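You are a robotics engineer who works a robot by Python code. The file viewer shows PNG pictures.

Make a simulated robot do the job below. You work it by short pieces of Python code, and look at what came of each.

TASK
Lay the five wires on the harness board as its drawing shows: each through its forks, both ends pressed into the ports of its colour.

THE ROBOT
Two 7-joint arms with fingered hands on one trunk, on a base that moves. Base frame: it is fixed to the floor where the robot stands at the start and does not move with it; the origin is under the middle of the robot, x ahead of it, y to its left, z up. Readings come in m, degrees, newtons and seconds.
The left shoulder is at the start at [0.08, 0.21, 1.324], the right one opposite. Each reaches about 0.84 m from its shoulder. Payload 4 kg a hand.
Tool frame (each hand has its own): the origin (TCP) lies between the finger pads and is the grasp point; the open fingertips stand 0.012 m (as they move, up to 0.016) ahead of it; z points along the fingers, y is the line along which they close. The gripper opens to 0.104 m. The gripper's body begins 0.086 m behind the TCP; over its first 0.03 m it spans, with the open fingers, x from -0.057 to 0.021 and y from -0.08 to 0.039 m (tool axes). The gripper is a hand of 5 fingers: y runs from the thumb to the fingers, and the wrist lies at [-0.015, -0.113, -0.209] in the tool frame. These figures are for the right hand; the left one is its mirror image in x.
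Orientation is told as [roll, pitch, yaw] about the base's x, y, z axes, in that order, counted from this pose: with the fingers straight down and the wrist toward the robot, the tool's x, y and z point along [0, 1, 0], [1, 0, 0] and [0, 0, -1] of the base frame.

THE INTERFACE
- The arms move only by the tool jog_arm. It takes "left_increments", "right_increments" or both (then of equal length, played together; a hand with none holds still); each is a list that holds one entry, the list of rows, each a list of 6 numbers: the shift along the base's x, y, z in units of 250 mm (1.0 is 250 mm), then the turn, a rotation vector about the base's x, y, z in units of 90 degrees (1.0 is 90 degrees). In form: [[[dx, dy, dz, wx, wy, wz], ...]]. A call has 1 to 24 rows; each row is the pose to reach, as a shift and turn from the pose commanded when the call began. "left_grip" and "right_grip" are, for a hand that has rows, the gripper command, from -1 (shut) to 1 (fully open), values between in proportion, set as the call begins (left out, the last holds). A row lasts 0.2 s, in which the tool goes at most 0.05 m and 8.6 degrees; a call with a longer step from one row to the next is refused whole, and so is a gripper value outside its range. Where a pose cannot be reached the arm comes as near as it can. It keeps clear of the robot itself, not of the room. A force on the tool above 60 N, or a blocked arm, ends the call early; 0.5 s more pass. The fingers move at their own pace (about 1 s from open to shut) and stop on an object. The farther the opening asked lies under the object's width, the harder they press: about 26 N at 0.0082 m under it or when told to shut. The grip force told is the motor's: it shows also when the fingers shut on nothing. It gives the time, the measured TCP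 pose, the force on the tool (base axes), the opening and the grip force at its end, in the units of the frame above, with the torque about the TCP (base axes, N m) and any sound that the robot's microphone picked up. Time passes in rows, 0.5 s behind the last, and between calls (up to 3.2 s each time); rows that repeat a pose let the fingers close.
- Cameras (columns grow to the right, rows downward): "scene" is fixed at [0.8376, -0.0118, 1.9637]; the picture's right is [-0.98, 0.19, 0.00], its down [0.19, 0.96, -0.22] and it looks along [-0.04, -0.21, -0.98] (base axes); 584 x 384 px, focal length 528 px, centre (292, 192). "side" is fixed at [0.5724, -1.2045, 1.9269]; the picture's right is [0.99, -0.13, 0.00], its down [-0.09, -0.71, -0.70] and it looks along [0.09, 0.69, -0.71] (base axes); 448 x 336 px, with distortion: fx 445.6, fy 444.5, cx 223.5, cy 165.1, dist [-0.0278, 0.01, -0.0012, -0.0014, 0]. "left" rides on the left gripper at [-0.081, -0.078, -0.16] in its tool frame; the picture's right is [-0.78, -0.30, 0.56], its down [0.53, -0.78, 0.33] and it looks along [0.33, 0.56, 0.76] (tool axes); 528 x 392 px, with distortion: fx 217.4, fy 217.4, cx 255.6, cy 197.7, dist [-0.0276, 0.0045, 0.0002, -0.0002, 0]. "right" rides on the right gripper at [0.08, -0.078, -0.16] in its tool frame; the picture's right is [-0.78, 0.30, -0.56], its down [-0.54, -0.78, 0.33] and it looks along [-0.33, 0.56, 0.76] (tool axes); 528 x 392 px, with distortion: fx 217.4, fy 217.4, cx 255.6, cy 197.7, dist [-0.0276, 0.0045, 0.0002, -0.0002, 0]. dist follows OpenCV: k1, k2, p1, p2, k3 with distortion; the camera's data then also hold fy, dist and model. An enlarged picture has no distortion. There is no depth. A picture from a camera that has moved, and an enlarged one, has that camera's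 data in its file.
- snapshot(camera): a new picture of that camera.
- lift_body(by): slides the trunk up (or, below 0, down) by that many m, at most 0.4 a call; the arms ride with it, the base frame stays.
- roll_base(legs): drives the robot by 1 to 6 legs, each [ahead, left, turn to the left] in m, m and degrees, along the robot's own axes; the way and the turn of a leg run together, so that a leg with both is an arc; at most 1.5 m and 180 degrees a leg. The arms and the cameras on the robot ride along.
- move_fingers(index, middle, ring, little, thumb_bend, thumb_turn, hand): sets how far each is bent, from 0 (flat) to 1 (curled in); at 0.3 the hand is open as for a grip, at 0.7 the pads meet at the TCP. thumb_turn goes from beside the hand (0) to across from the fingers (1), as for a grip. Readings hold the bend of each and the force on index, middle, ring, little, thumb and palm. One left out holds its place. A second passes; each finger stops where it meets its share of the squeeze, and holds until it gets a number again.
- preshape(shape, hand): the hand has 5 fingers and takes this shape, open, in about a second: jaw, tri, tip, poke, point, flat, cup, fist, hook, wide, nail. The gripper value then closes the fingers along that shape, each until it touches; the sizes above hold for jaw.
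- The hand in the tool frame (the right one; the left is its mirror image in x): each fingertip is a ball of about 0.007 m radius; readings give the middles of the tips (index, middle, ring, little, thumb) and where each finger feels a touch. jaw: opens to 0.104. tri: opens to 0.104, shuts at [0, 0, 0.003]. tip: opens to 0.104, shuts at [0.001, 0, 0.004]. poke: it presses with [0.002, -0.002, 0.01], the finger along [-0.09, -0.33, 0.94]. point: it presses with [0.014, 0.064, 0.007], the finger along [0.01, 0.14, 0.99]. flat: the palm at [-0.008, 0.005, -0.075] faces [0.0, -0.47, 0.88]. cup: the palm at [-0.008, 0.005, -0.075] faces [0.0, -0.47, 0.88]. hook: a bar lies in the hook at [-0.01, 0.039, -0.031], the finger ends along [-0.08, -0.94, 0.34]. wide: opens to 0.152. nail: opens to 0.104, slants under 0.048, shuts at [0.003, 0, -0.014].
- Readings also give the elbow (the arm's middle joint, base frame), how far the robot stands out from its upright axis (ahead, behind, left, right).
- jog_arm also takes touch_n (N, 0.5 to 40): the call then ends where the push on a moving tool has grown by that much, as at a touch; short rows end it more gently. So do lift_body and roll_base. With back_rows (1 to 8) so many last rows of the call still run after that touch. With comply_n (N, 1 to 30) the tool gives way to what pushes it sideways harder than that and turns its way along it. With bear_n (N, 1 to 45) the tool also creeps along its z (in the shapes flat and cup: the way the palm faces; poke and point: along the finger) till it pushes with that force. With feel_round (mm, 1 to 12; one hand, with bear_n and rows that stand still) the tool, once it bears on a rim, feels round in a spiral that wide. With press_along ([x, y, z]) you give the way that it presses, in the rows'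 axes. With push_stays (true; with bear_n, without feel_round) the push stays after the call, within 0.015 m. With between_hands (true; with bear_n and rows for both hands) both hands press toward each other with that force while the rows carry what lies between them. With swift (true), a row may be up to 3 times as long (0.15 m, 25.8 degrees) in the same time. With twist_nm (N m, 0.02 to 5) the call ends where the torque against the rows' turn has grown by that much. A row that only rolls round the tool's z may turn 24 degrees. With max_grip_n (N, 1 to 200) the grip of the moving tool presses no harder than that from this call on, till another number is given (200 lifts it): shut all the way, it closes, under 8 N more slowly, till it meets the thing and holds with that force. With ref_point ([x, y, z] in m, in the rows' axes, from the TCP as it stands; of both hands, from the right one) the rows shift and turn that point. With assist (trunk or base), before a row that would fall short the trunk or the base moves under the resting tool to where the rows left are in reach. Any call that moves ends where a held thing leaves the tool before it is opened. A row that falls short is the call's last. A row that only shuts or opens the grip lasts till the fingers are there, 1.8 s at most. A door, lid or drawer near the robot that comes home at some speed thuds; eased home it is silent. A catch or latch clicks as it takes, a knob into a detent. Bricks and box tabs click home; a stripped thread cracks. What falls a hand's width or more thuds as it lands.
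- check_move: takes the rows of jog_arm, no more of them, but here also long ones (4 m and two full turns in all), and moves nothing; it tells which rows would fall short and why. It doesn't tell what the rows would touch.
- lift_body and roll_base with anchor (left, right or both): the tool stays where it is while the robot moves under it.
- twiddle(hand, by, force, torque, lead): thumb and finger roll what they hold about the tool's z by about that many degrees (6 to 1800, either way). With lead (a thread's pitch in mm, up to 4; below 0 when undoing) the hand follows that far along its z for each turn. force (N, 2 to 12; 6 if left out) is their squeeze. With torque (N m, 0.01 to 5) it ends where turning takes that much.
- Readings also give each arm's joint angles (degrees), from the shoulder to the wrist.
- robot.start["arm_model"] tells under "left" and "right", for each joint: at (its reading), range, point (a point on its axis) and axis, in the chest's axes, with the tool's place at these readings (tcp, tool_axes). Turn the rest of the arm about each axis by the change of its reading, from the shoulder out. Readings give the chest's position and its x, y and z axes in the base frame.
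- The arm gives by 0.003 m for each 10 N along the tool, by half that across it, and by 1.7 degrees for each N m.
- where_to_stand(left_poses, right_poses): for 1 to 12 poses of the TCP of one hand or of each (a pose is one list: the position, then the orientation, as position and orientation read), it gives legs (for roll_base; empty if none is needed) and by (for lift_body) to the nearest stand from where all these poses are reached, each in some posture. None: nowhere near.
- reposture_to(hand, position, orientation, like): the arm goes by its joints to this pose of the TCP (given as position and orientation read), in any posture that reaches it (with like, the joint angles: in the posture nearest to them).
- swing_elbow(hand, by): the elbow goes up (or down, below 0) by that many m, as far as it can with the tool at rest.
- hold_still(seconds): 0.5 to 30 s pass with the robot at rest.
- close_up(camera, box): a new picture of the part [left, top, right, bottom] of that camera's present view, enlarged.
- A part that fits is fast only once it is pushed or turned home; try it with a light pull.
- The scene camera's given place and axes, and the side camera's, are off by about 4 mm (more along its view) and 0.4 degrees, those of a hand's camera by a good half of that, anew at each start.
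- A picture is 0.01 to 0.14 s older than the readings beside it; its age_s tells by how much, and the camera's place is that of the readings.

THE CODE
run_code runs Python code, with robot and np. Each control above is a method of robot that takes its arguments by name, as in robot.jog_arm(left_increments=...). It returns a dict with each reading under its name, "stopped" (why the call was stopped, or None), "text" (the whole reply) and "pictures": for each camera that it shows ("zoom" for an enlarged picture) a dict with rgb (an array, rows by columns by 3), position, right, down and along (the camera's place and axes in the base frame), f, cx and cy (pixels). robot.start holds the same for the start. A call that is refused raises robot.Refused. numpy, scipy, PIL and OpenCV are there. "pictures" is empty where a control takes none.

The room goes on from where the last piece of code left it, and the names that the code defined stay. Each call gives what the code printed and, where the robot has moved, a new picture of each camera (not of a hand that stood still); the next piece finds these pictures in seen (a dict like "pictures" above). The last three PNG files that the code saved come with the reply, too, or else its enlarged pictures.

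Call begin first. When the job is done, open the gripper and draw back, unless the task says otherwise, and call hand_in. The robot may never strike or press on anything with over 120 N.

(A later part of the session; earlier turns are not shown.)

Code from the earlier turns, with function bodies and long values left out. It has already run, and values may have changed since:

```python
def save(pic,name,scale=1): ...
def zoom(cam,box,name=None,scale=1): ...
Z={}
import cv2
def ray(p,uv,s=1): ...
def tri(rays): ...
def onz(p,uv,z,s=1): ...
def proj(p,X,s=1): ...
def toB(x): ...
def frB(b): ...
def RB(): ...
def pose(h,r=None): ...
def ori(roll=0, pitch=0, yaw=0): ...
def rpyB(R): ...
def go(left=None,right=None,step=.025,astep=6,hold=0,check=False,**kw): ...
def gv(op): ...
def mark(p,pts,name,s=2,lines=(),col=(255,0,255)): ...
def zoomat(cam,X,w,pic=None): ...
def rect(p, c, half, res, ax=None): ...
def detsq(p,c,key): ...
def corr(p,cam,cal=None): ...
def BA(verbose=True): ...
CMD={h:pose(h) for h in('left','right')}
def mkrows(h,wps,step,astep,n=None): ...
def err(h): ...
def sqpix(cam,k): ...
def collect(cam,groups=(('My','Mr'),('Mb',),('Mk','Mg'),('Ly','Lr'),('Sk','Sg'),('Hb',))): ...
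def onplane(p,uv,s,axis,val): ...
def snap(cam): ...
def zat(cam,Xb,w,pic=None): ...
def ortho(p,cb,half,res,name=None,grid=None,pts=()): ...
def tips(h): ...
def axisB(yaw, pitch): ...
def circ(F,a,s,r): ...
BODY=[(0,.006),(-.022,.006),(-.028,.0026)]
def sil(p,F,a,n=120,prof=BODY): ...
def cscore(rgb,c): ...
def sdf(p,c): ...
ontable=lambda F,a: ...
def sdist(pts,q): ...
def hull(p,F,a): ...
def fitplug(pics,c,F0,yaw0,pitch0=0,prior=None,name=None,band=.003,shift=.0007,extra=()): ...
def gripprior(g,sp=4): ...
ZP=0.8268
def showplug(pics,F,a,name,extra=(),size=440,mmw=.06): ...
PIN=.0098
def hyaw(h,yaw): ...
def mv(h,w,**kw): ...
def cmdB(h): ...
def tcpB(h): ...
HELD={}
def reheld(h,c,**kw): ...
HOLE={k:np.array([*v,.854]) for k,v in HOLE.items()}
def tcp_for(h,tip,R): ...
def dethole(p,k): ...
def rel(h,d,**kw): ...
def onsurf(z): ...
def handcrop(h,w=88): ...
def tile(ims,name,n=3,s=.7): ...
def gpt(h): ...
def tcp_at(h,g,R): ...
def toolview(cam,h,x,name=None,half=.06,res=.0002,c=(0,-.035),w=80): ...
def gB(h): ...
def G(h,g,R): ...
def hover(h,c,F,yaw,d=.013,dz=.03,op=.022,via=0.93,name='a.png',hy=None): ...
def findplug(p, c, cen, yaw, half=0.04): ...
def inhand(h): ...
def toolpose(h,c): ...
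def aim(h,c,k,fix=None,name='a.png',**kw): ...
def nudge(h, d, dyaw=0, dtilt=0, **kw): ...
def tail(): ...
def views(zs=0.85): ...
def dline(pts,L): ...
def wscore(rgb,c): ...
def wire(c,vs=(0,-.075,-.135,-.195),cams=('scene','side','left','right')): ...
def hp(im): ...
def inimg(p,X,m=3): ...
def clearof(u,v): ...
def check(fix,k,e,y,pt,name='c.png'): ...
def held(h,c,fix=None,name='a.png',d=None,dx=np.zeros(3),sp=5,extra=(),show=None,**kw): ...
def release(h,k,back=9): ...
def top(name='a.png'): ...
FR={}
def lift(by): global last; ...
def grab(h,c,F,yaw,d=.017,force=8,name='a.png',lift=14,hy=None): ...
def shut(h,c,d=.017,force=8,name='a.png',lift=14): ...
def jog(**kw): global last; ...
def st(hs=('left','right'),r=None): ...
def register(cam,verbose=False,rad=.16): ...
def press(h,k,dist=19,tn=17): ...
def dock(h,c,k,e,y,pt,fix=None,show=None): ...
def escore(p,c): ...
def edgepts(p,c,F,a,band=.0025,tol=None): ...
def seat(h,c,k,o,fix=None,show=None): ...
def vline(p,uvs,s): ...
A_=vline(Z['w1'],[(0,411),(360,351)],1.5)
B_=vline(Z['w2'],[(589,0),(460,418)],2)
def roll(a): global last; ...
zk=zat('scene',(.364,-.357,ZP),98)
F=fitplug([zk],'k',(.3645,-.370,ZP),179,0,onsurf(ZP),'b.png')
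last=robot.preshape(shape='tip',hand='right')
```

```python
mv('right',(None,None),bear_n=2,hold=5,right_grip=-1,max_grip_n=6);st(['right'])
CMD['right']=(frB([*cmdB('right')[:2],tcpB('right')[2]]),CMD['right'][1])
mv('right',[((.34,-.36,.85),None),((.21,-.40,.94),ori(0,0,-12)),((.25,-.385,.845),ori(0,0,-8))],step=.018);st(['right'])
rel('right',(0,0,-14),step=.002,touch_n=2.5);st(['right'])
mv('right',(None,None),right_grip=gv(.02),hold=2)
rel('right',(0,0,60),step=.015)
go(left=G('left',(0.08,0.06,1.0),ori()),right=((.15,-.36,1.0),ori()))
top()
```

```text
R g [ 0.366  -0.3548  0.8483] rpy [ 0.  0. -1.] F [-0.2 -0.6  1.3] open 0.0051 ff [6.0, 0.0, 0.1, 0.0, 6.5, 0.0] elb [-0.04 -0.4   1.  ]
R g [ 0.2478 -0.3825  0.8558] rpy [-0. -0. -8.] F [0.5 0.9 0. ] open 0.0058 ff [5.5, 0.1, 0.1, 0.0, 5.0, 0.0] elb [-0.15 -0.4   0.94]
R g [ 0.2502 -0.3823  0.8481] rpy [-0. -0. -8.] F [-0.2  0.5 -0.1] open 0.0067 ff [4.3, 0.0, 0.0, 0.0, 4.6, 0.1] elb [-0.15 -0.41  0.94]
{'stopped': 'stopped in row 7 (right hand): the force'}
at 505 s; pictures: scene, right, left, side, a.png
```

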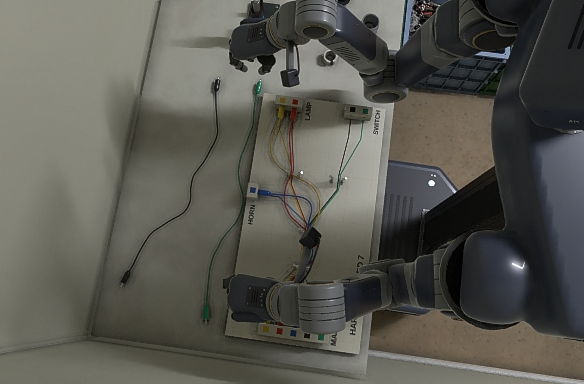

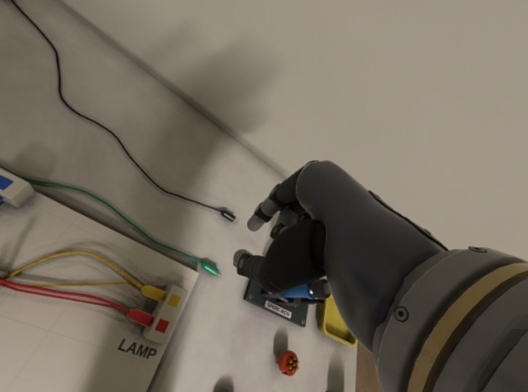

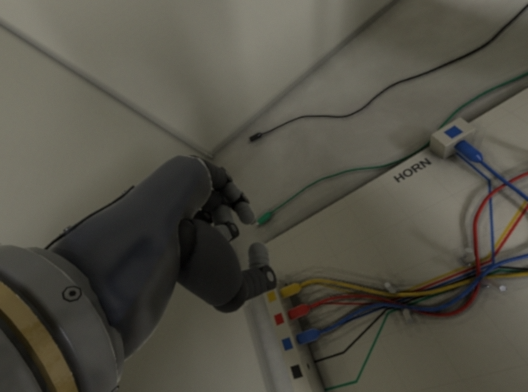

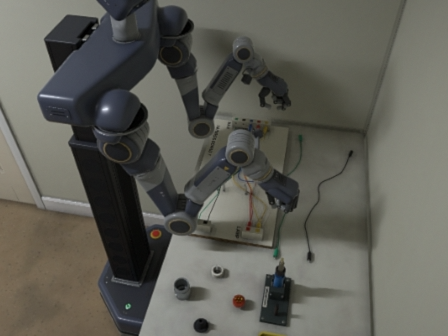

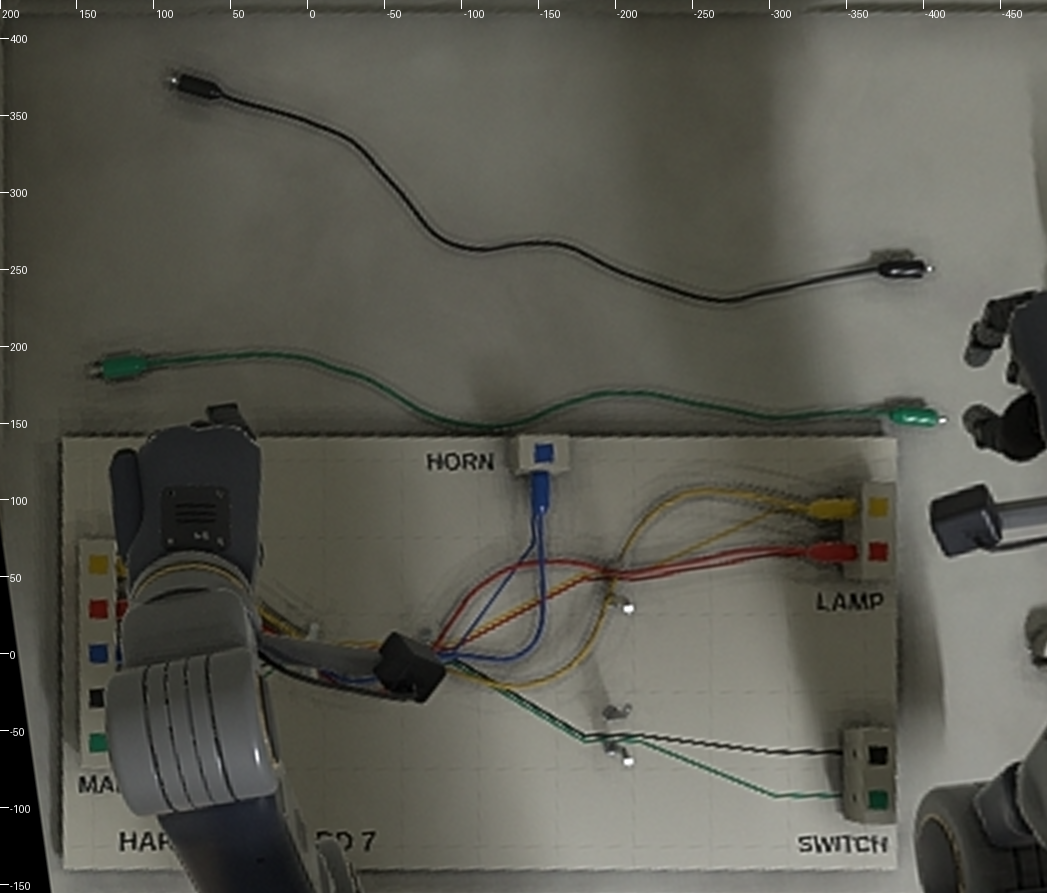

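```python
F=fitplug([zat('scene',(.369,.072,ZP),98)],'k',(.3725,.0845,ZP),-16,0,onsurf(ZP),'b.png');print(F)
g=F[0]-axisB(F[1],0)*.012
mv('left',((.28,.07,.92),ori(0,0,-6)))
last=robot.preshape(shape='tip',hand='left');last=robot.preshape(shape='nail',hand='right')
go(left=(None,None),right=(None,None),left_grip=gv(.021),right_grip=gv(.022),hold=5)
mv('left',((g[0]-.012,g[1],.865),None),step=.012)
mv('left',((g[0],g[1],.85),None),step=.003,touch_n=3,hold=1);st(['left'])
if not last['stopped']:
    rel('left',(0,0,-22),step=.0015,touch_n=2.5);st(['left']);print(tcpB('left'))
save(handcrop('left'),'a.png',1)
```

```text
(array([0.3728, 0.0839, 0.8268]), np.float64(-17.0), np.float64(-0.0), 78, array([], dtype=float64))
L g [0.3695 0.0708 0.8638] rpy [ 0.  0. -6.] F [0.3 0.2 0.3] open 0.0187 ff [0.1, 0.1, 0.0, 0.0, 0.1, 0.1] elb [-0.03  0.03  1.01]
L g [0.3685 0.0698 0.8468] rpy [ 0.  0. -6.] F [ 0.1 -1.2  0.3] open 0.0219 ff [0.0, 0.1, 0.1, 0.0, 0.0, 0.1] elb [-0.03  0.03  1.  ]
{'stopped': 'stopped in row 14 (left hand): the force'}
[0.3693 0.0728 0.8323]
at 520 s; pictures: scene, left, side, b.png, a.png
```

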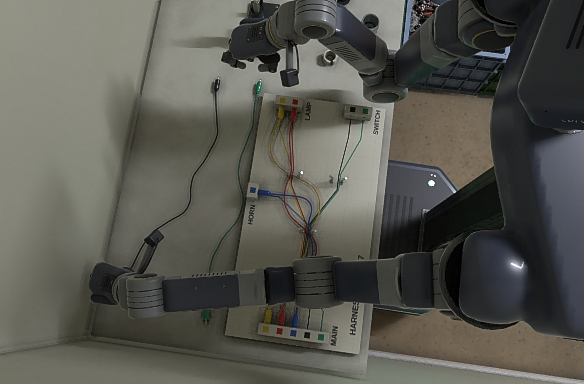

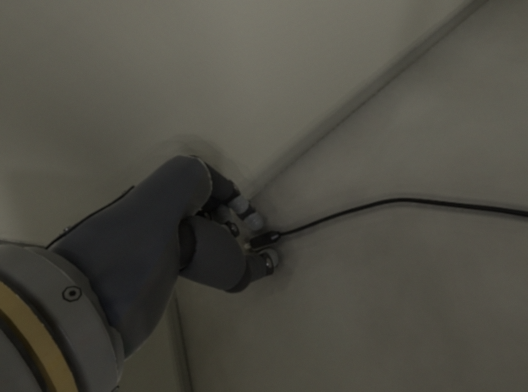

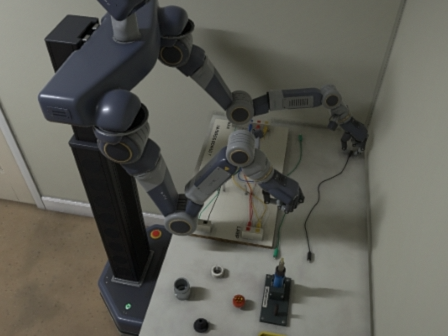

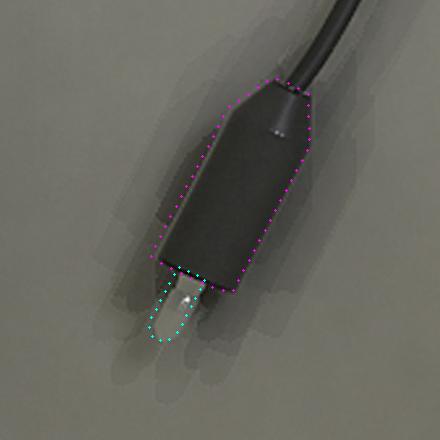

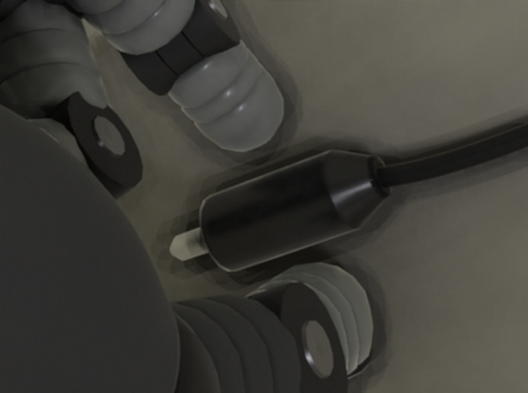

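```python
mv('left',(None,None),bear_n=2,hold=5,left_grip=-1,max_grip_n=6);st(['left'])
CMD['left']=(frB([*cmdB('left')[:2],tcpB('left')[2]]),CMD['left'][1])
mv('left',[((.34,.08,.85),None),((.268,.11,.845),ori(0,0,0))],step=.015);st(['left'])
rel('left',(0,0,-14),step=.002,touch_n=2.5)
mv('left',(None,None),left_grip=gv(.02),hold=2)
rel('left',(0,0,60),step=.015)
mv('left',((.15,.07,.99),ori()))
last=robot.preshape(shape='nail',hand='left')
mv('left',(None,None),left_grip=gv(.022),hold=4)
roll(-.11);st()
top()
for h,cen,yw in[('left',(.268,.122,ZP),0),('right',(.250,-.398,ZP),178)]:
    FR[h]=fitplug([zat('scene',cen,98)],'k',cen,yw,0,onsurf(ZP),'b.png' if h=='left' else 'c.png');print(FR[h])
```

```text
L g [0.3679 0.0699 0.8469] rpy [ 0.  0. -6.] F [ 0.8 -0.3  1.5] open 0.0078 ff [5.8, 0.1, 0.0, 0.1, 4.5, 0.1] elb [-0.03  0.03  1.  ]
L g [0.2671 0.1057 0.8605] rpy [ 0.  0. -0.] F [-0.6  0.2 -0.5] open 0.0077 ff [3.9, 0.0, 0.1, 0.0, 4.1, 0.0] elb [-0.11  0.03  0.95]
STOPPED stopped in row 2 (left hand): the held thing left the tool; the commanded pose is now the measured one
None [-0.4327 -0.1947  0.    ] -19.3
L g [0.0393 0.0689 1.0049] rpy [0. 0. 0.] F [-0.  -0.5  0.2] open 0.0225 ff [0.0, 0.0, 0.0, 0.0, 0.1, 0.0] elb [-0.23  0.03  0.95]
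R g [ 0.0383 -0.356   1.0118] rpy [ 0.  0. -0.] F [ 0.1 -0.7 -1. ] open 0.0221 ff [0.1, 0.1, 0.1, 0.0, 0.0, 0.0] elb [-0.23 -0.4   0.95]
(array([0.2693, 0.1195, 0.8268]), np.float64(-4.1), np.float64(-0.1), 77, array([], dtype=float64))
(array([ 0.2498, -0.3991,  0.8268]), np.float64(180.3), np.float64(0.0), 72, array([], dtype=float64))
at 537 s; pictures: scene, right, left, side, a.png, b.png, c.png
```

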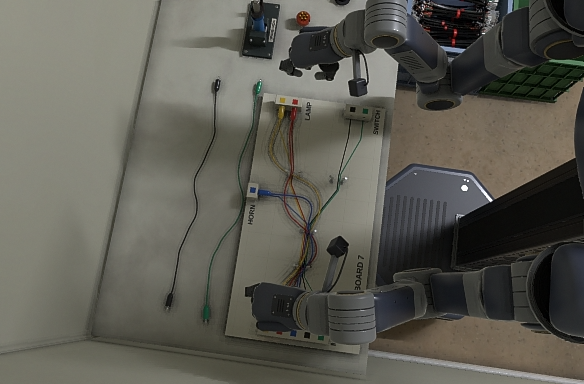

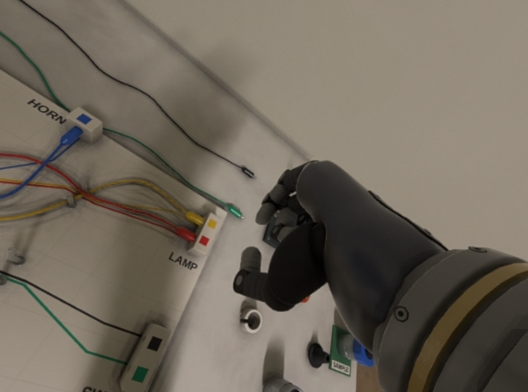

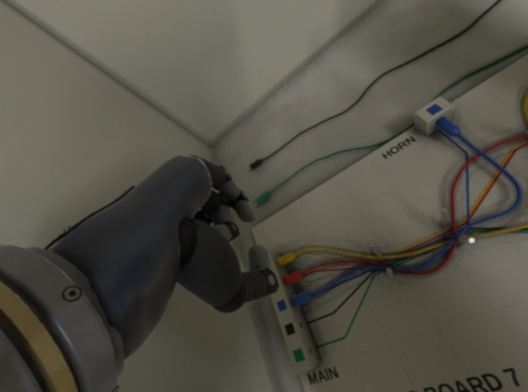

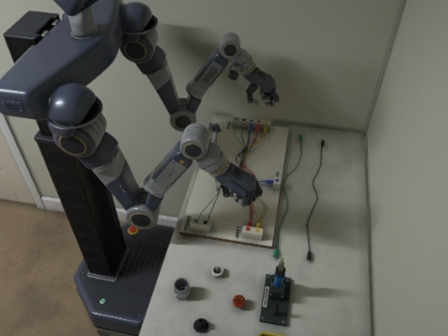

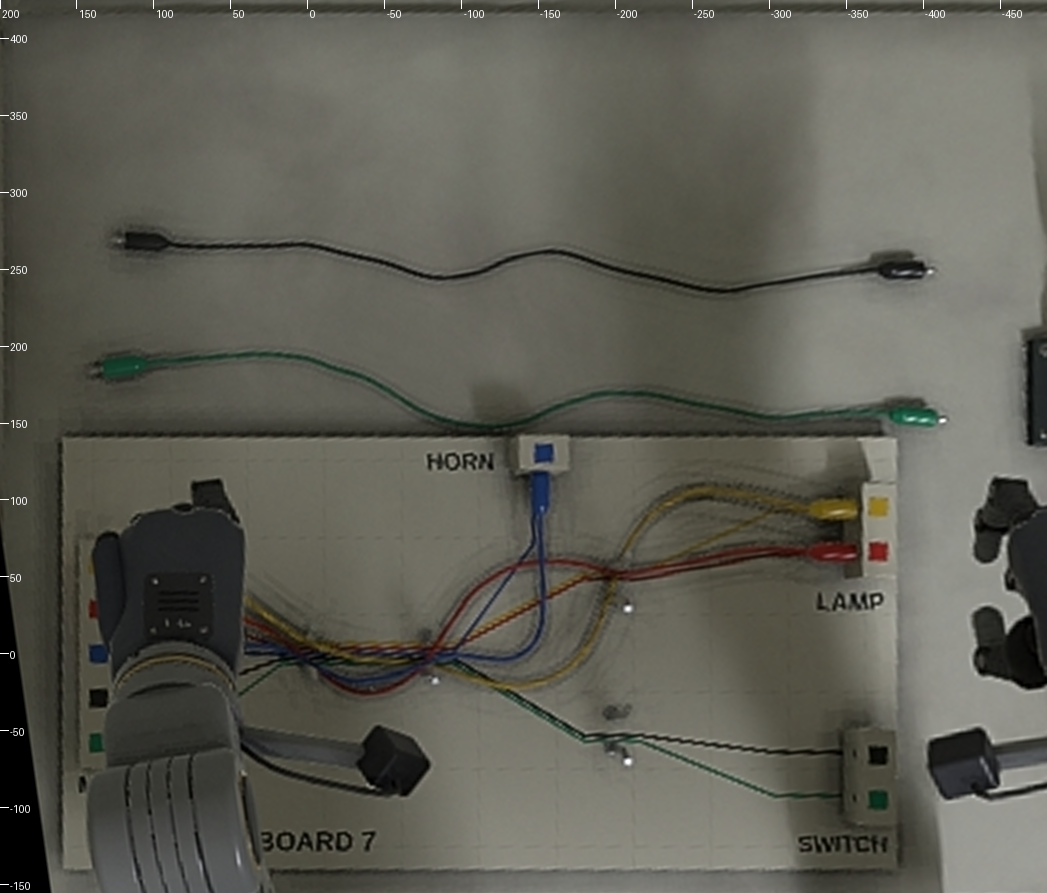

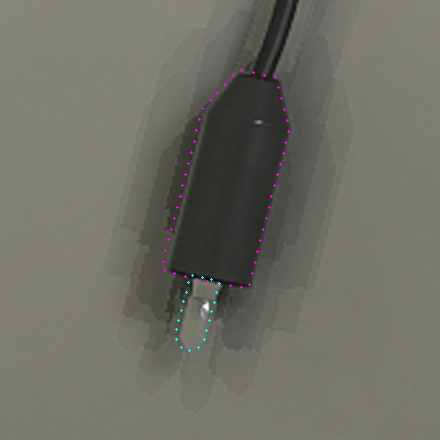

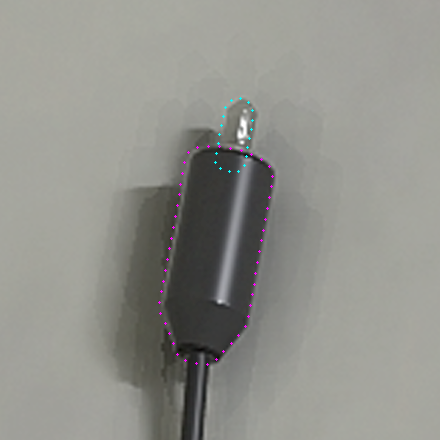

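```python
BODY0=[(0,.006),(-.022,.006),(-.028,.0026)]
BODY[:]=[(-.0001,.0057),(-.022,.0057),(-.0279,.0024)]
o=hover('left','k',FR['left'][0],FR['left'][1],d=.017,via=.92,dz=.035,name=None)
ok=grab('left','k',(o[0]+FR['left'][0])/2,-3,name='b.png')
if ok:
    o=hover('right','k',FR['right'][0],FR['right'][1],d=.017,via=.95,dz=.035,name=None)
    ok=grab('right','k',(o[0]+FR['right'][0])/2,180,name='c.png')
```

```text
L g [0.2694 0.1028 0.8612] rpy [-0. -0. -4.] F [-0.6 -0.7 -0.3] open 0.0225 ff [0.1, 0.0, 0.0, 0.1, 0.0, 0.0] elb [-0.13  0.05  1.01]
(array([0.2685, 0.1194, 0.8268]), np.float64(-4.2), np.float64(0.0), 55, array([], dtype=float64))
L g [0.2677 0.102  0.827 ] rpy [-0. -0. -3.] F [-0.8 -0.6  1.1] open 0.0222 ff [1.6, 0.0, 0.0, 0.0, 0.0, 0.1] elb [-0.14  0.05  1.01]
{'stopped': 'stopped in row 9 (left hand): the force '}
tips above plug centre mm 0.2
offset tool mm [1.3 0.9 1. ] dyaw -0.7 n 112
offset tool mm [-0.6 -0.1  1. ] dyaw 0.1 n 117
L g [0.2682 0.1046 0.8408] rpy [-0. -0. -3.] F [ 0.1 -0.1 -0.5] open 0.0066 ff [6.0, 0.1, 0.0, 0.1, 6.2, 0.0] elb [-0.14  0.05  1.01]
[[-0.0026, 0.005, -0.0129], None, None, None, [-0.0031, -0.0072, -0.0133]]
held left F [0.2679 0.119  0.8393] yaw -4.1 pitch 2.2 n 80 [] tool F [ 12.2  -1.5 -13.8] tip [ 22.   -1.4 -14.2] tcp-cmd [-1.2  0.1 -1. ]
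R g [ 0.2505 -0.3813  0.8635] rpy [ 0. -0.  0.] F [-0.4 -0.   0.3] open 0.0221 ff [0.0, 0.1, 0.1, 0.0, 0.1, 0.0] elb [-0.16 -0.41  0.99]
(array([ 0.249 , -0.3982,  0.8268]), np.float64(180.4), np.float64(0.0), 50, array([], dtype=float64))
R g [ 0.2506 -0.3812  0.8287] rpy [ 0. -0. -0.] F [-0.1 -0.9  0.5] open 0.0224 ff [0.6, 0.1, 0.0, 0.2, 0.1, 0.0] elb [-0.16 -0.41  0.99]
{'stopped': 'stopped in row 9 (right hand): the force'}
tips above plug centre mm 1.9
offset tool mm [-1.9 -0.5  1. ] dyaw -0.2 n 122
offset tool mm [-0.3  0.1  1. ] dyaw -0.2 n 122
R g [ 0.2486 -0.3822  0.8401] rpy [ 0. -0.  0.] F [ 0.3  0.1 -0.4] open 0.0067 ff [6.1, 0.0, 0.0, 0.0, 6.3, 0.1] elb [-0.17 -0.4   0.99]
[[0.0036, 0.0052, -0.0135], None, None, None, [0.0032, -0.0065, -0.0152]]
held right F [ 0.2504 -0.399   0.8382] yaw 182.3 pitch 2.7 n 87 [] tool F [-13.3  -0.1 -12.3] tip [-23.1   0.3 -12.7] tcp-cmd [ 0.7  0.1 -0.9]
at 564 s; pictures: scene, right, left, side, b.png, c.png
```

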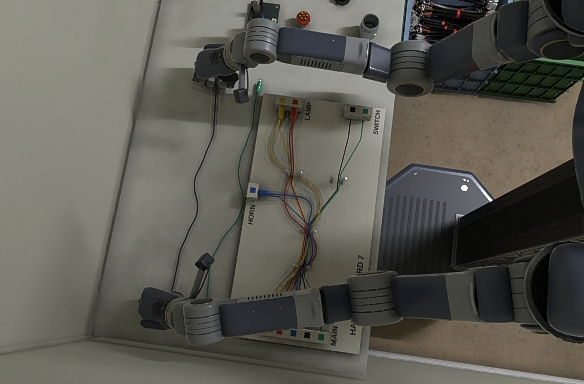

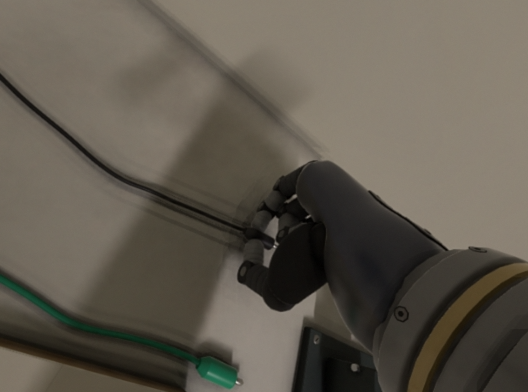

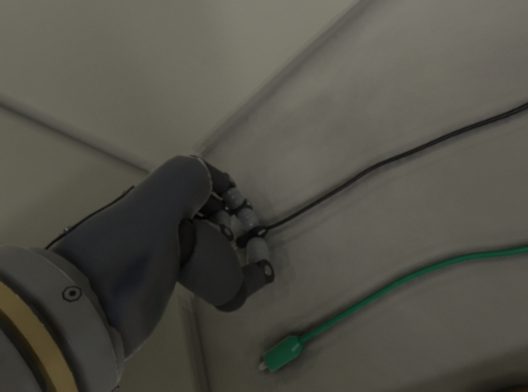

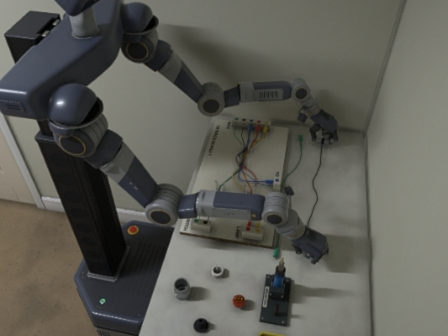

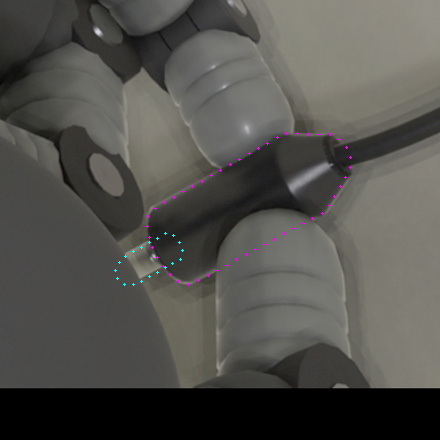

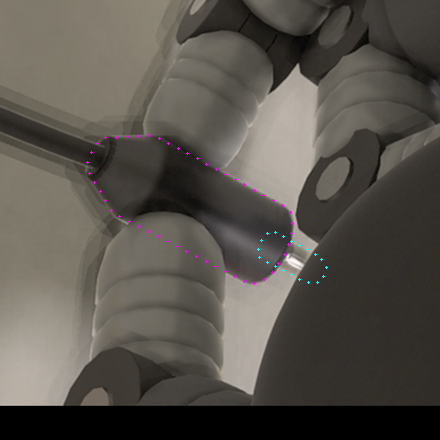

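```python
BODY[:]=[(0,.00587),(-.022,.00587),(-.028,.0025)]
go(left=G('left',(0.24,0.098,0.99),ori()),right=G('right',(0.22,-0.38,0.99),ori()),step=.015,hold=1)
go(left=G('left',(0.0,0.085,0.99),ori()),right=G('right',(0.0,-0.395,0.99),ori()),step=.015,hold=2)
go(left=G('left',(0.0,0.082,0.94),ori()),right=G('right',(0.0,-0.398,0.96),ori()),step=.012,hold=3);st()
wire('k',vs=(0,-.075,-.195))
ortho(zat('scene',(0,-0.12,.90),330),(0.01,-0.12,.90),(.27,.125),.00055,'a.png');
```

```text
L g [-0.0024  0.082   0.9384] rpy [-0.  0.  0.] F [ 0.7 -0.2 -0.4] open 0.0066 ff [6.4, 0.1, 0.1, 0.0, 6.1, 0.1] elb [-0.32  0.02  0.93]
R g [ 0.0008 -0.3984  0.9579] rpy [ 0.  0. -0.] F [-0.1 -0.1  0. ] open 0.007 ff [6.8, 0.1, 0.0, 0.1, 6.9, 0.1] elb [-0.31 -0.41  0.93]
v 0: u -3 h 83 {'scene': 0.3, 'side': 1.0, 'left': 1.0}
v -75: u -8 h 68 {'scene': 1.0, 'side': 1.0, 'left': 1.0}
v -195: u 1 h 66 {'scene': 1.0, 'side': 1.0, 'right': 1.0}
at 573 s; pictures: scene, right, left, side, a.png
```

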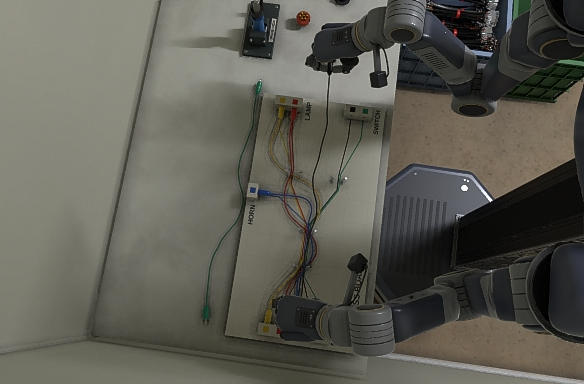

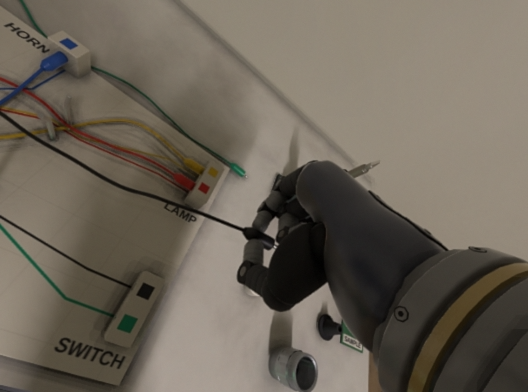

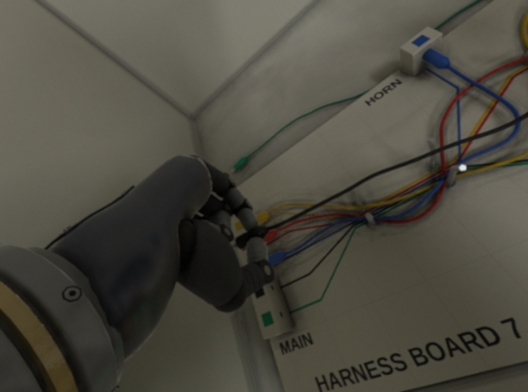

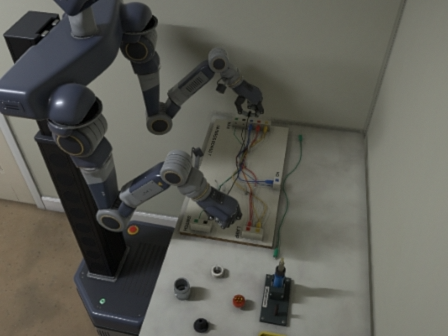

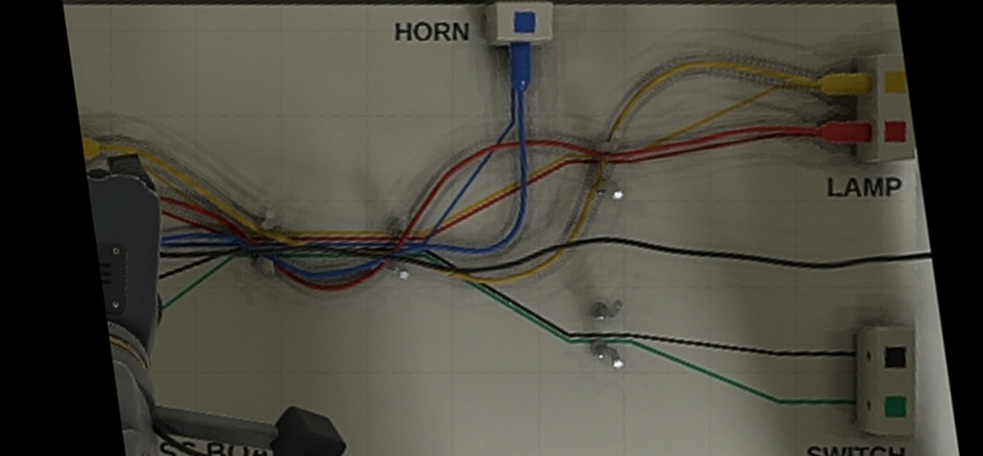

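```python
go(left=G('left',(0.004,0.08,0.905),ori(0,-10,0)),right=G('right',(0.010,-0.398,0.945),ori()),step=.008,hold=1)
go(left=G('left',(0.003,0.078,0.873),ori(0,-27,0)),right=G('right',(0.010,-0.396,0.915),ori()),step=.008,astep=4,hold=2)
wire('k',vs=(0,-.075))
R=ori(0,-27,2);t=tcp_for('left',HOLE['Mk']+[0,-.012,.004],R)
go(left=[(t+[0,-.003,.012],R),(t,R)],right=[G('right',(0.006,-0.385,0.912),ori()),G('right',(0.004,-0.372,0.91),ori())],step=.005,hold=2);st()
e,y,pt=aim('left','k','Mk',None,show='side')
ortho(zat('scene',(0,-0.12,.85),330),(0.01,-0.12,.85),(.27,.125),.00055,'b.png');
```

```text
v 0: u 8 h 101 {'scene': 1.0, 'side': 1.0, 'left': 0.0}
v -75: u 2 h 8 {'scene': 1.0, 'side': 0.9, 'left': 1.0}
L g [-0.0277  0.0897  0.8577] rpy [ -0. -27.   2.] F [1.1 0.9 0.4] open 0.0066 ff [6.6, 0.1, 0.0, 0.1, 5.7, 0.0] elb [-0.5  -0.01  0.97]
R g [ 0.0022 -0.372   0.9093] rpy [ 0.  0. -0.] F [-0.4 -0.1  0.1] open 0.007 ff [6.8, 0.0, 0.0, 0.1, 6.9, 0.0] elb [-0.35 -0.41  0.93]
held left F [-0.0291  0.1028  0.8593] yaw 4.4 pitch 12.1 n 46 [] tool F [ 11.1  -0.7 -16.6] tip [ 20.7  -0.1 -18.6] tcp-cmd [-1.1  0.6 -1.2]
hole - tip mm [ 1.8 12.7 -7.3]
at 579 s; pictures: scene, right, left, side, a.png, b.png
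```

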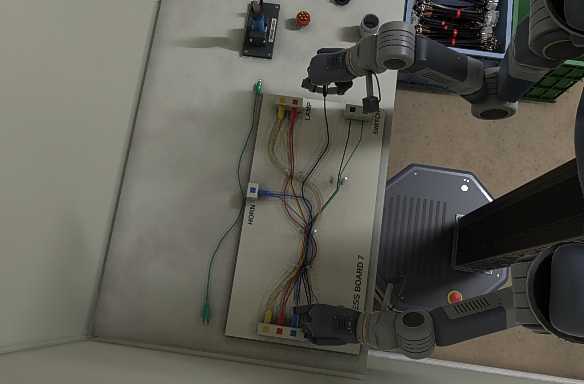

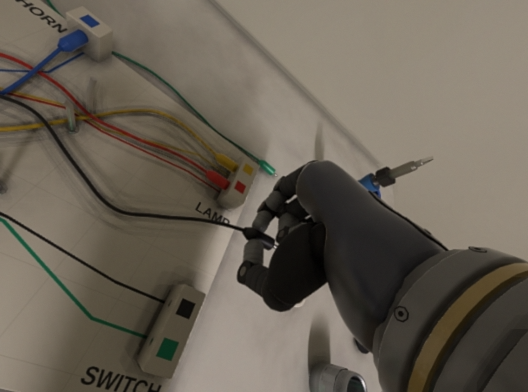

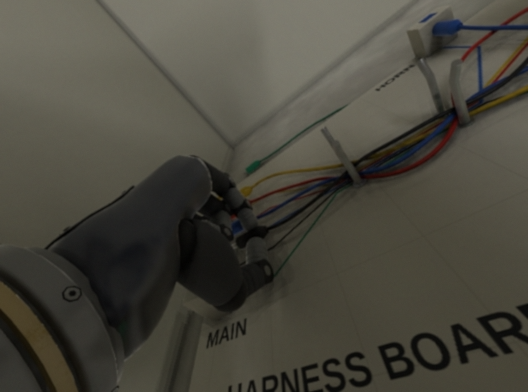

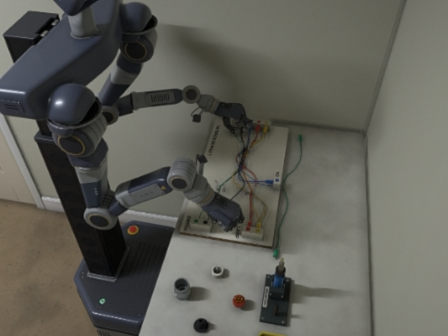

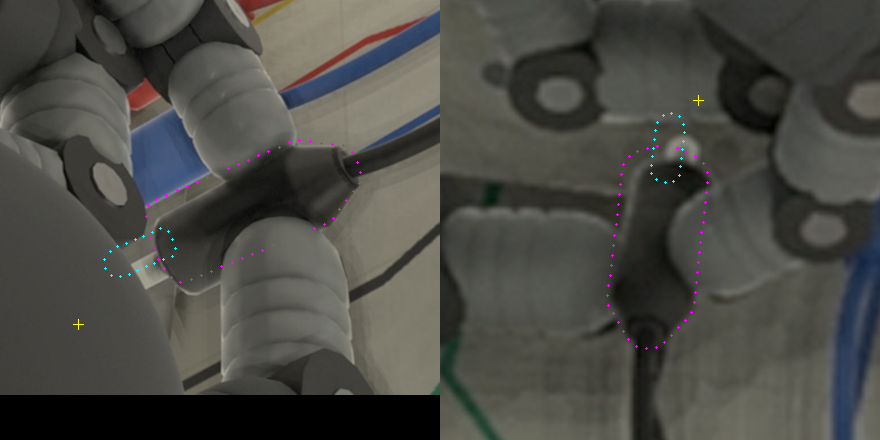

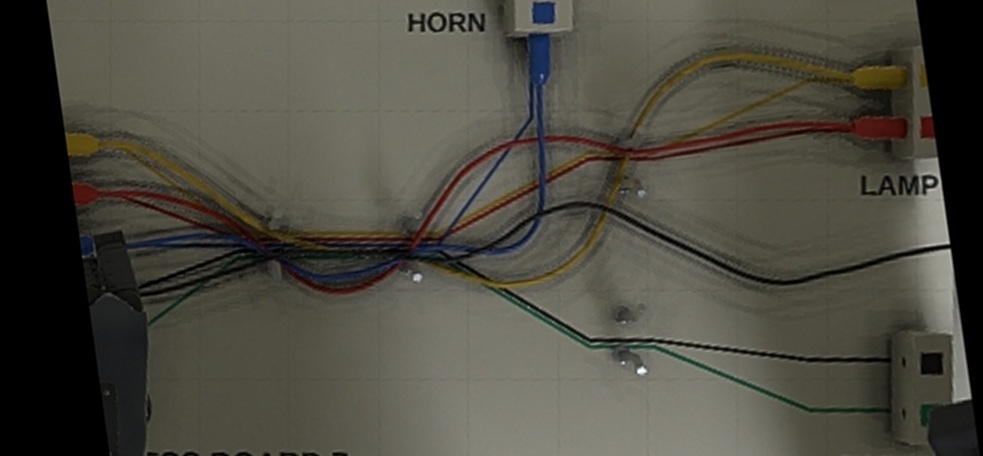

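```python
def escore(p,c):
    f=cv2.GaussianBlur(np.asarray(p['rgb']).astype(np.float32),(0,0),.7);R_,G_,B_=f[...,0],f[...,1],f[...,2];S=f.sum(2)+20
    if c=='k': return -np.log(3*f.max(2)+20)/4
    return np.clip({'y':(np.minimum(R_,G_)-B_)/S,'r':(R_-G_)/S,'g':(G_-R_)/S,'b':(B_-R_)/S}[c],-.04,None)
BAND=[.0013]
def aim(h,c,k,fix=None,name='a.png',**kw):
    dx=register(h)
    F,y,pt=held(h,c,fix,name,dx=dx,extra=[HOLE[k]],band=BAND[0],**kw)
    e=HOLE[k]-F-axisB(y,pt)*PIN;print('hole - tip mm',(e*1000).round(1));return e,y,pt
HELD['left']=(np.array([.0128,-.0011,-.0129]),np.array([1.,0.02,0]))
e,y,pt=aim('left','k','Mk',None,show='side')
```

```text
held left F [-0.0283  0.1034  0.8555] yaw -1.2 pitch 0.6 n 68 [] tool F [ 11.7  -1.6 -12.8] tip [ 21.5  -1.1 -12.7] tcp-cmd [-1.1  0.6 -1.1]
hole - tip mm [ 0.1 11.8 -1.6]
at 579 s; pictures: a.png
```

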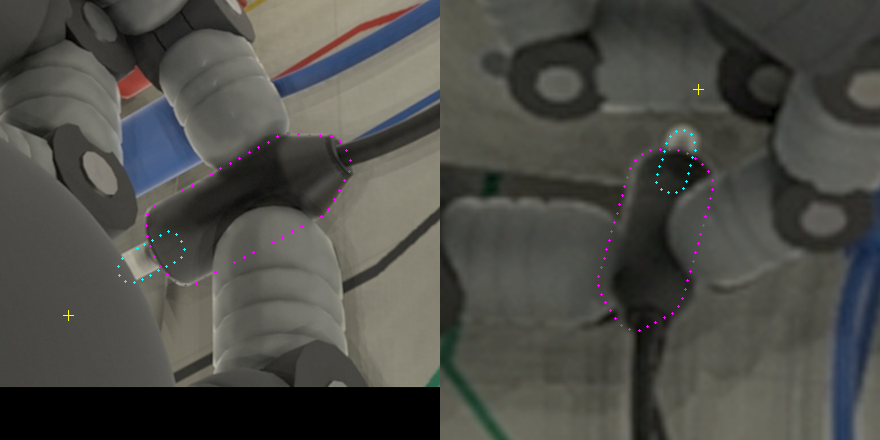

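```python
o=dock('left','k','Mk',e,y,pt,show='side')
```

```text
held left F [-0.0281  0.1109  0.8539] yaw -0.5 pitch 0.4 n 72 [] tool F [ 11.7  -1.5 -12.8] tip [ 21.5  -1.  -12.6] tcp-cmd [-1.2 -0.6 -1.5]
hole - tip mm [-0.   4.3  0.1]
L g [-0.0287  0.103   0.8573] rpy [ -0. -27.   3.] F [ 1.4 -0.7  0.4] open 0.0065 ff [6.3, 0.0, 0.0, 0.1, 5.7, 0.1] elb [-0.49 -0.01  0.96]
{'stopped': 'stopped in row 9 (left hand): the force '}
held left F [-0.028   0.1165  0.8543] yaw -0.5 pitch -1.6 n 74 [] tool F [ 11.1  -2.1 -12.2] tip [ 20.9  -1.7 -11.7] tcp-cmd [ 1.7 -0.5 -0.2]
hole - tip mm [-0.1 -1.3 -0. ]
at 583 s; pictures: scene, left, side, a.png
```

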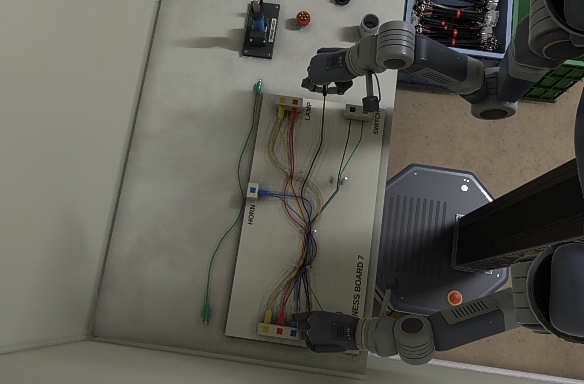

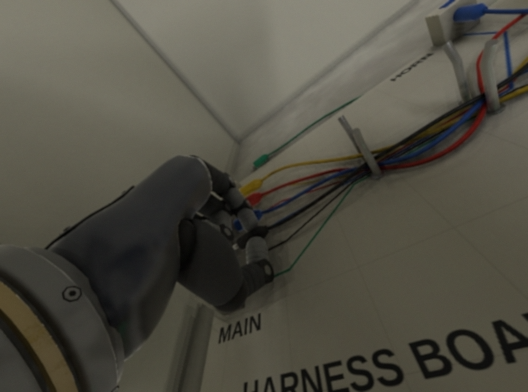

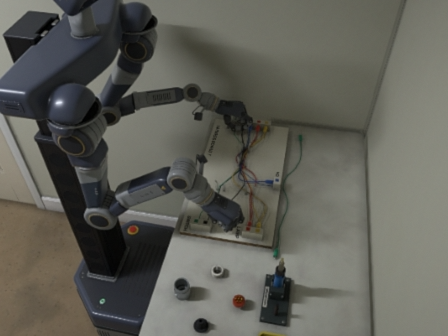

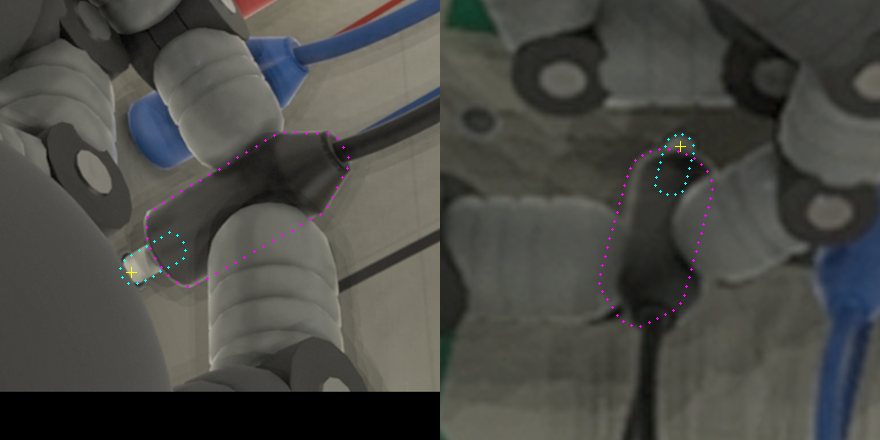

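```python
rel('left',(-.7,0,0))
BAND[0]=.002
ok=seat('left','k','Mk',(np.array([0,-.002,0]),0,0),show='side');print(ok)
```

```text
LAG left [-0.0225  0.1253  0.8446] [-0.0212  0.1154  0.8452]
L g [-0.028   0.1122  0.8579] rpy [ -0. -27.   2.] F [  3.1 -15.3   0.7] open 0.0051 ff [19.0, 0.0, 0.0, 0.1, 17.3, 0.0] elb [-0.49 -0.01  0.96]
held left F [-0.0308  0.1214  0.8558] yaw 10.5 pitch 2.6 n 44 [] tool F [  7.2  -4.3 -15. ] tip [ 16.8  -5.4 -16. ] tcp-cmd [  2.6 -10.8  -0.2]
hole - tip mm [ 4.5 -6.  -2.2]
L g [-0.0278  0.118   0.858 ] rpy [ -0. -27.   2.] F [ 0.8 -6.8 -0.1] open 0.0054 ff [19.4, 0.0, 0.0, 0.0, 20.1, 0.1] elb [-0.49 -0.01  0.96]
{'stopped': 'stopped in row 15 (left hand): the force', 'heard': 'snap'}
held left F [-0.0305  0.1241  0.8561] yaw 8.8 pitch 3.8 n 58 [] tool F [  3.6  -3.4 -13.9] tip [ 13.3  -4.1 -14.9] tcp-cmd [-0.1 -0.4 -0.1]
hole - tip mm [ 4.  -8.8 -2.7]
True
at 593 s; pictures: scene, left, side, b.png
```

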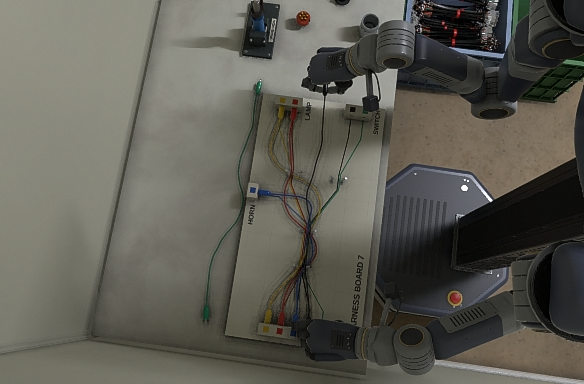

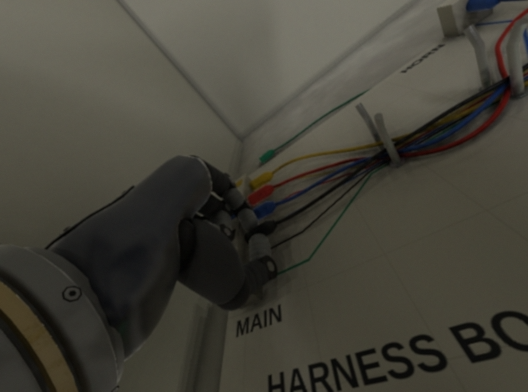

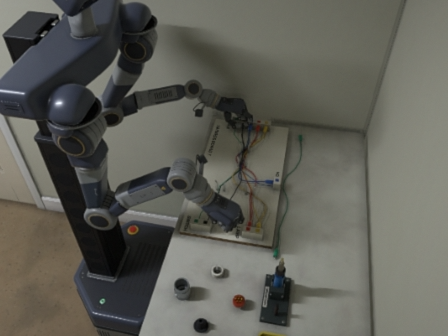

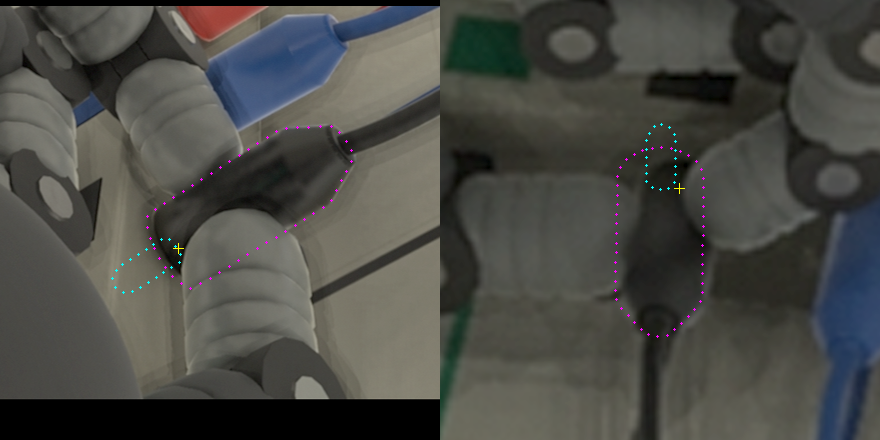

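```python
release('left','Mk',back=4)
mv('left',[G('left',(-0.035,0.10,.93),ori(0,-20,0)),G('left',(-0.02,0.06,.97),ori(0,0,-22))],step=.015)
mv('right',[G('right',(0.0,-0.348,0.96),ori()),G('right',(-0.003,-0.31,1.01),ori())],step=.012,hold=2);st()
wire('k');views()
```

```text
axial -1.4
axial 1.1
axial 2.8
L g [-0.0286  0.1157  0.8581] rpy [ -0. -27.   3.] F [-0.6 -0.3  1.4] open 0.0184 ff [0.0, 2.0, 0.0, 0.1, 0.4, 0.0] elb [-0.49 -0.01  0.96]
L g [-0.0362  0.1137  0.9052] rpy [ -1. -27.   3.] F [-0.1 -0.3  0.3] open 0.0187 ff [0.0, 0.1, 0.0, 0.0, 0.1, 0.0] elb [-0.48 -0.02  0.96]
L g [-0.0229  0.0651  0.9698] rpy [  0.  -0. -21.] F [-0.2  1.1  1. ] open 0.0187 ff [0.1, 0.0, 0.0, 0.0, 0.0, 0.0] elb [-0.28  0.01  0.93]
R g [-0.0035 -0.3114  1.0078] rpy [ 0.  0. -0.] F [ 0.3  0.5 -0.5] open 0.0067 ff [7.0, 0.0, 0.0, 0.1, 7.0, 0.0] elb [-0.25 -0.39  0.94]
v 0: u -7 h 1 {'scene': 1.0, 'side': 1.0, 'left': 0.0}
v -75: u 5 h 1 {'scene': 1.0, 'side': 0.8, 'left': 1.0, 'right': 0.6}
v -135: u 25 h 7 {'scene': 0.0, 'side': 1.0, 'left': 1.0, 'right': 1.0}
v -195: u -58 h 1 {'scene': 0.9, 'side': 0.6, 'left': 1.0, 'right': 0.9}
at 605 s; pictures: scene, right, left, side, a.png, b.png
```

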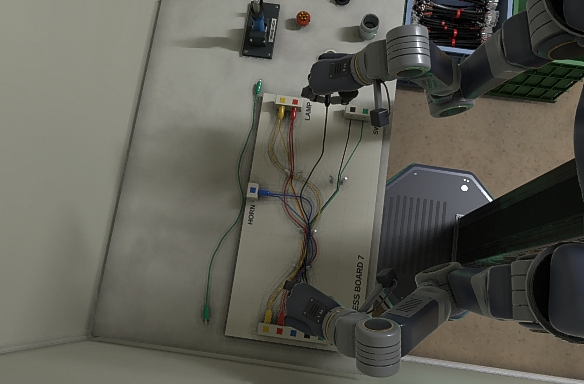

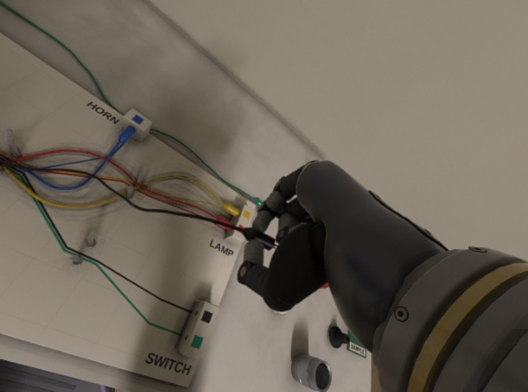

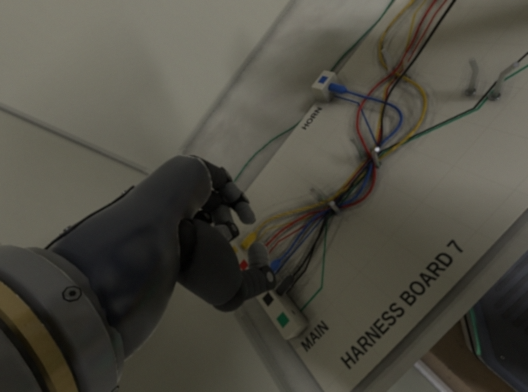

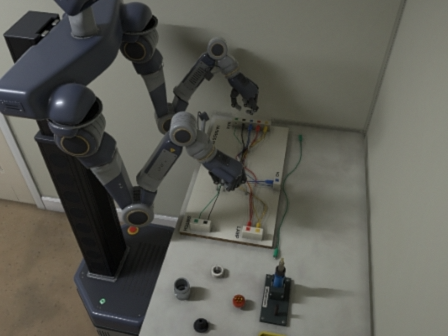

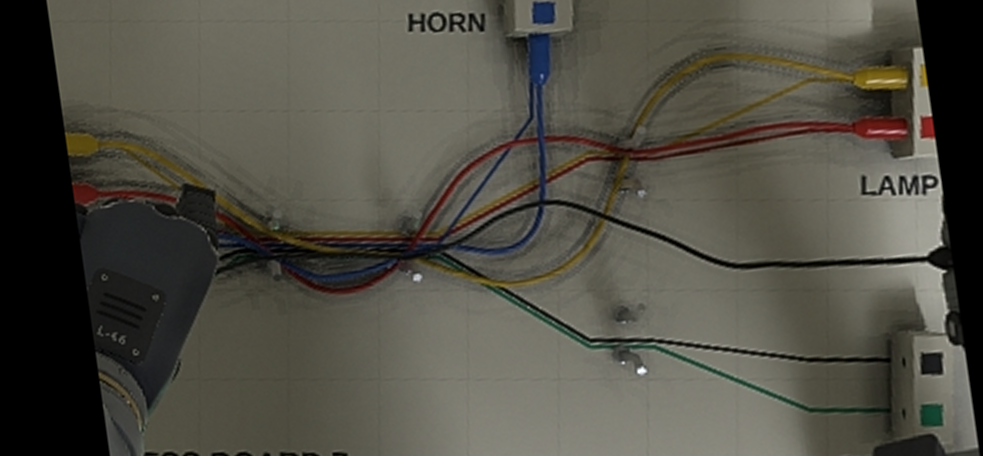

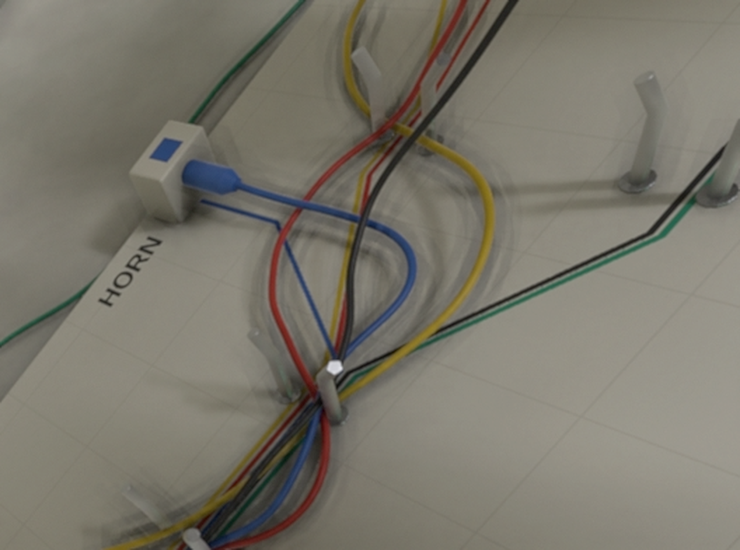

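```python
for R in(ori(0,0,-12),ori(0,-20,-12)):
    print(mv('right',G('right',(-0.10,-0.297,1.015),R),check=True)['text'][:330]);print()
print(last['right_joint angles'],last['left_joint angles'])
```

```text
every row is in reach
right fingertips at the last pose, as now bent (base frame): [[0.618, -0.341, 1.013], [0.601, -0.346, 1.058], [0.591, -0.359, 1.065], [0.584, -0.369, 1.07], [0.598, -0.332, 1.014]]

every row is in reach
right fingertips at the last pose, as now bent (base frame): [[0.618, -0.341, 1.016], [0.588, -0.339, 1.054], [0.576, -0.35, 1.06], [0.568, -0.359, 1.064], [0.599, -0.332, 1.009]]

[-10.6, 23.3, -9.4, 124.0, -8.6, -111.6, 14.0] [5.5, 16.4, 23.6, 122.4, 22.7, -110.5, -37.1]
at 605 s; pictures: scene, side
```

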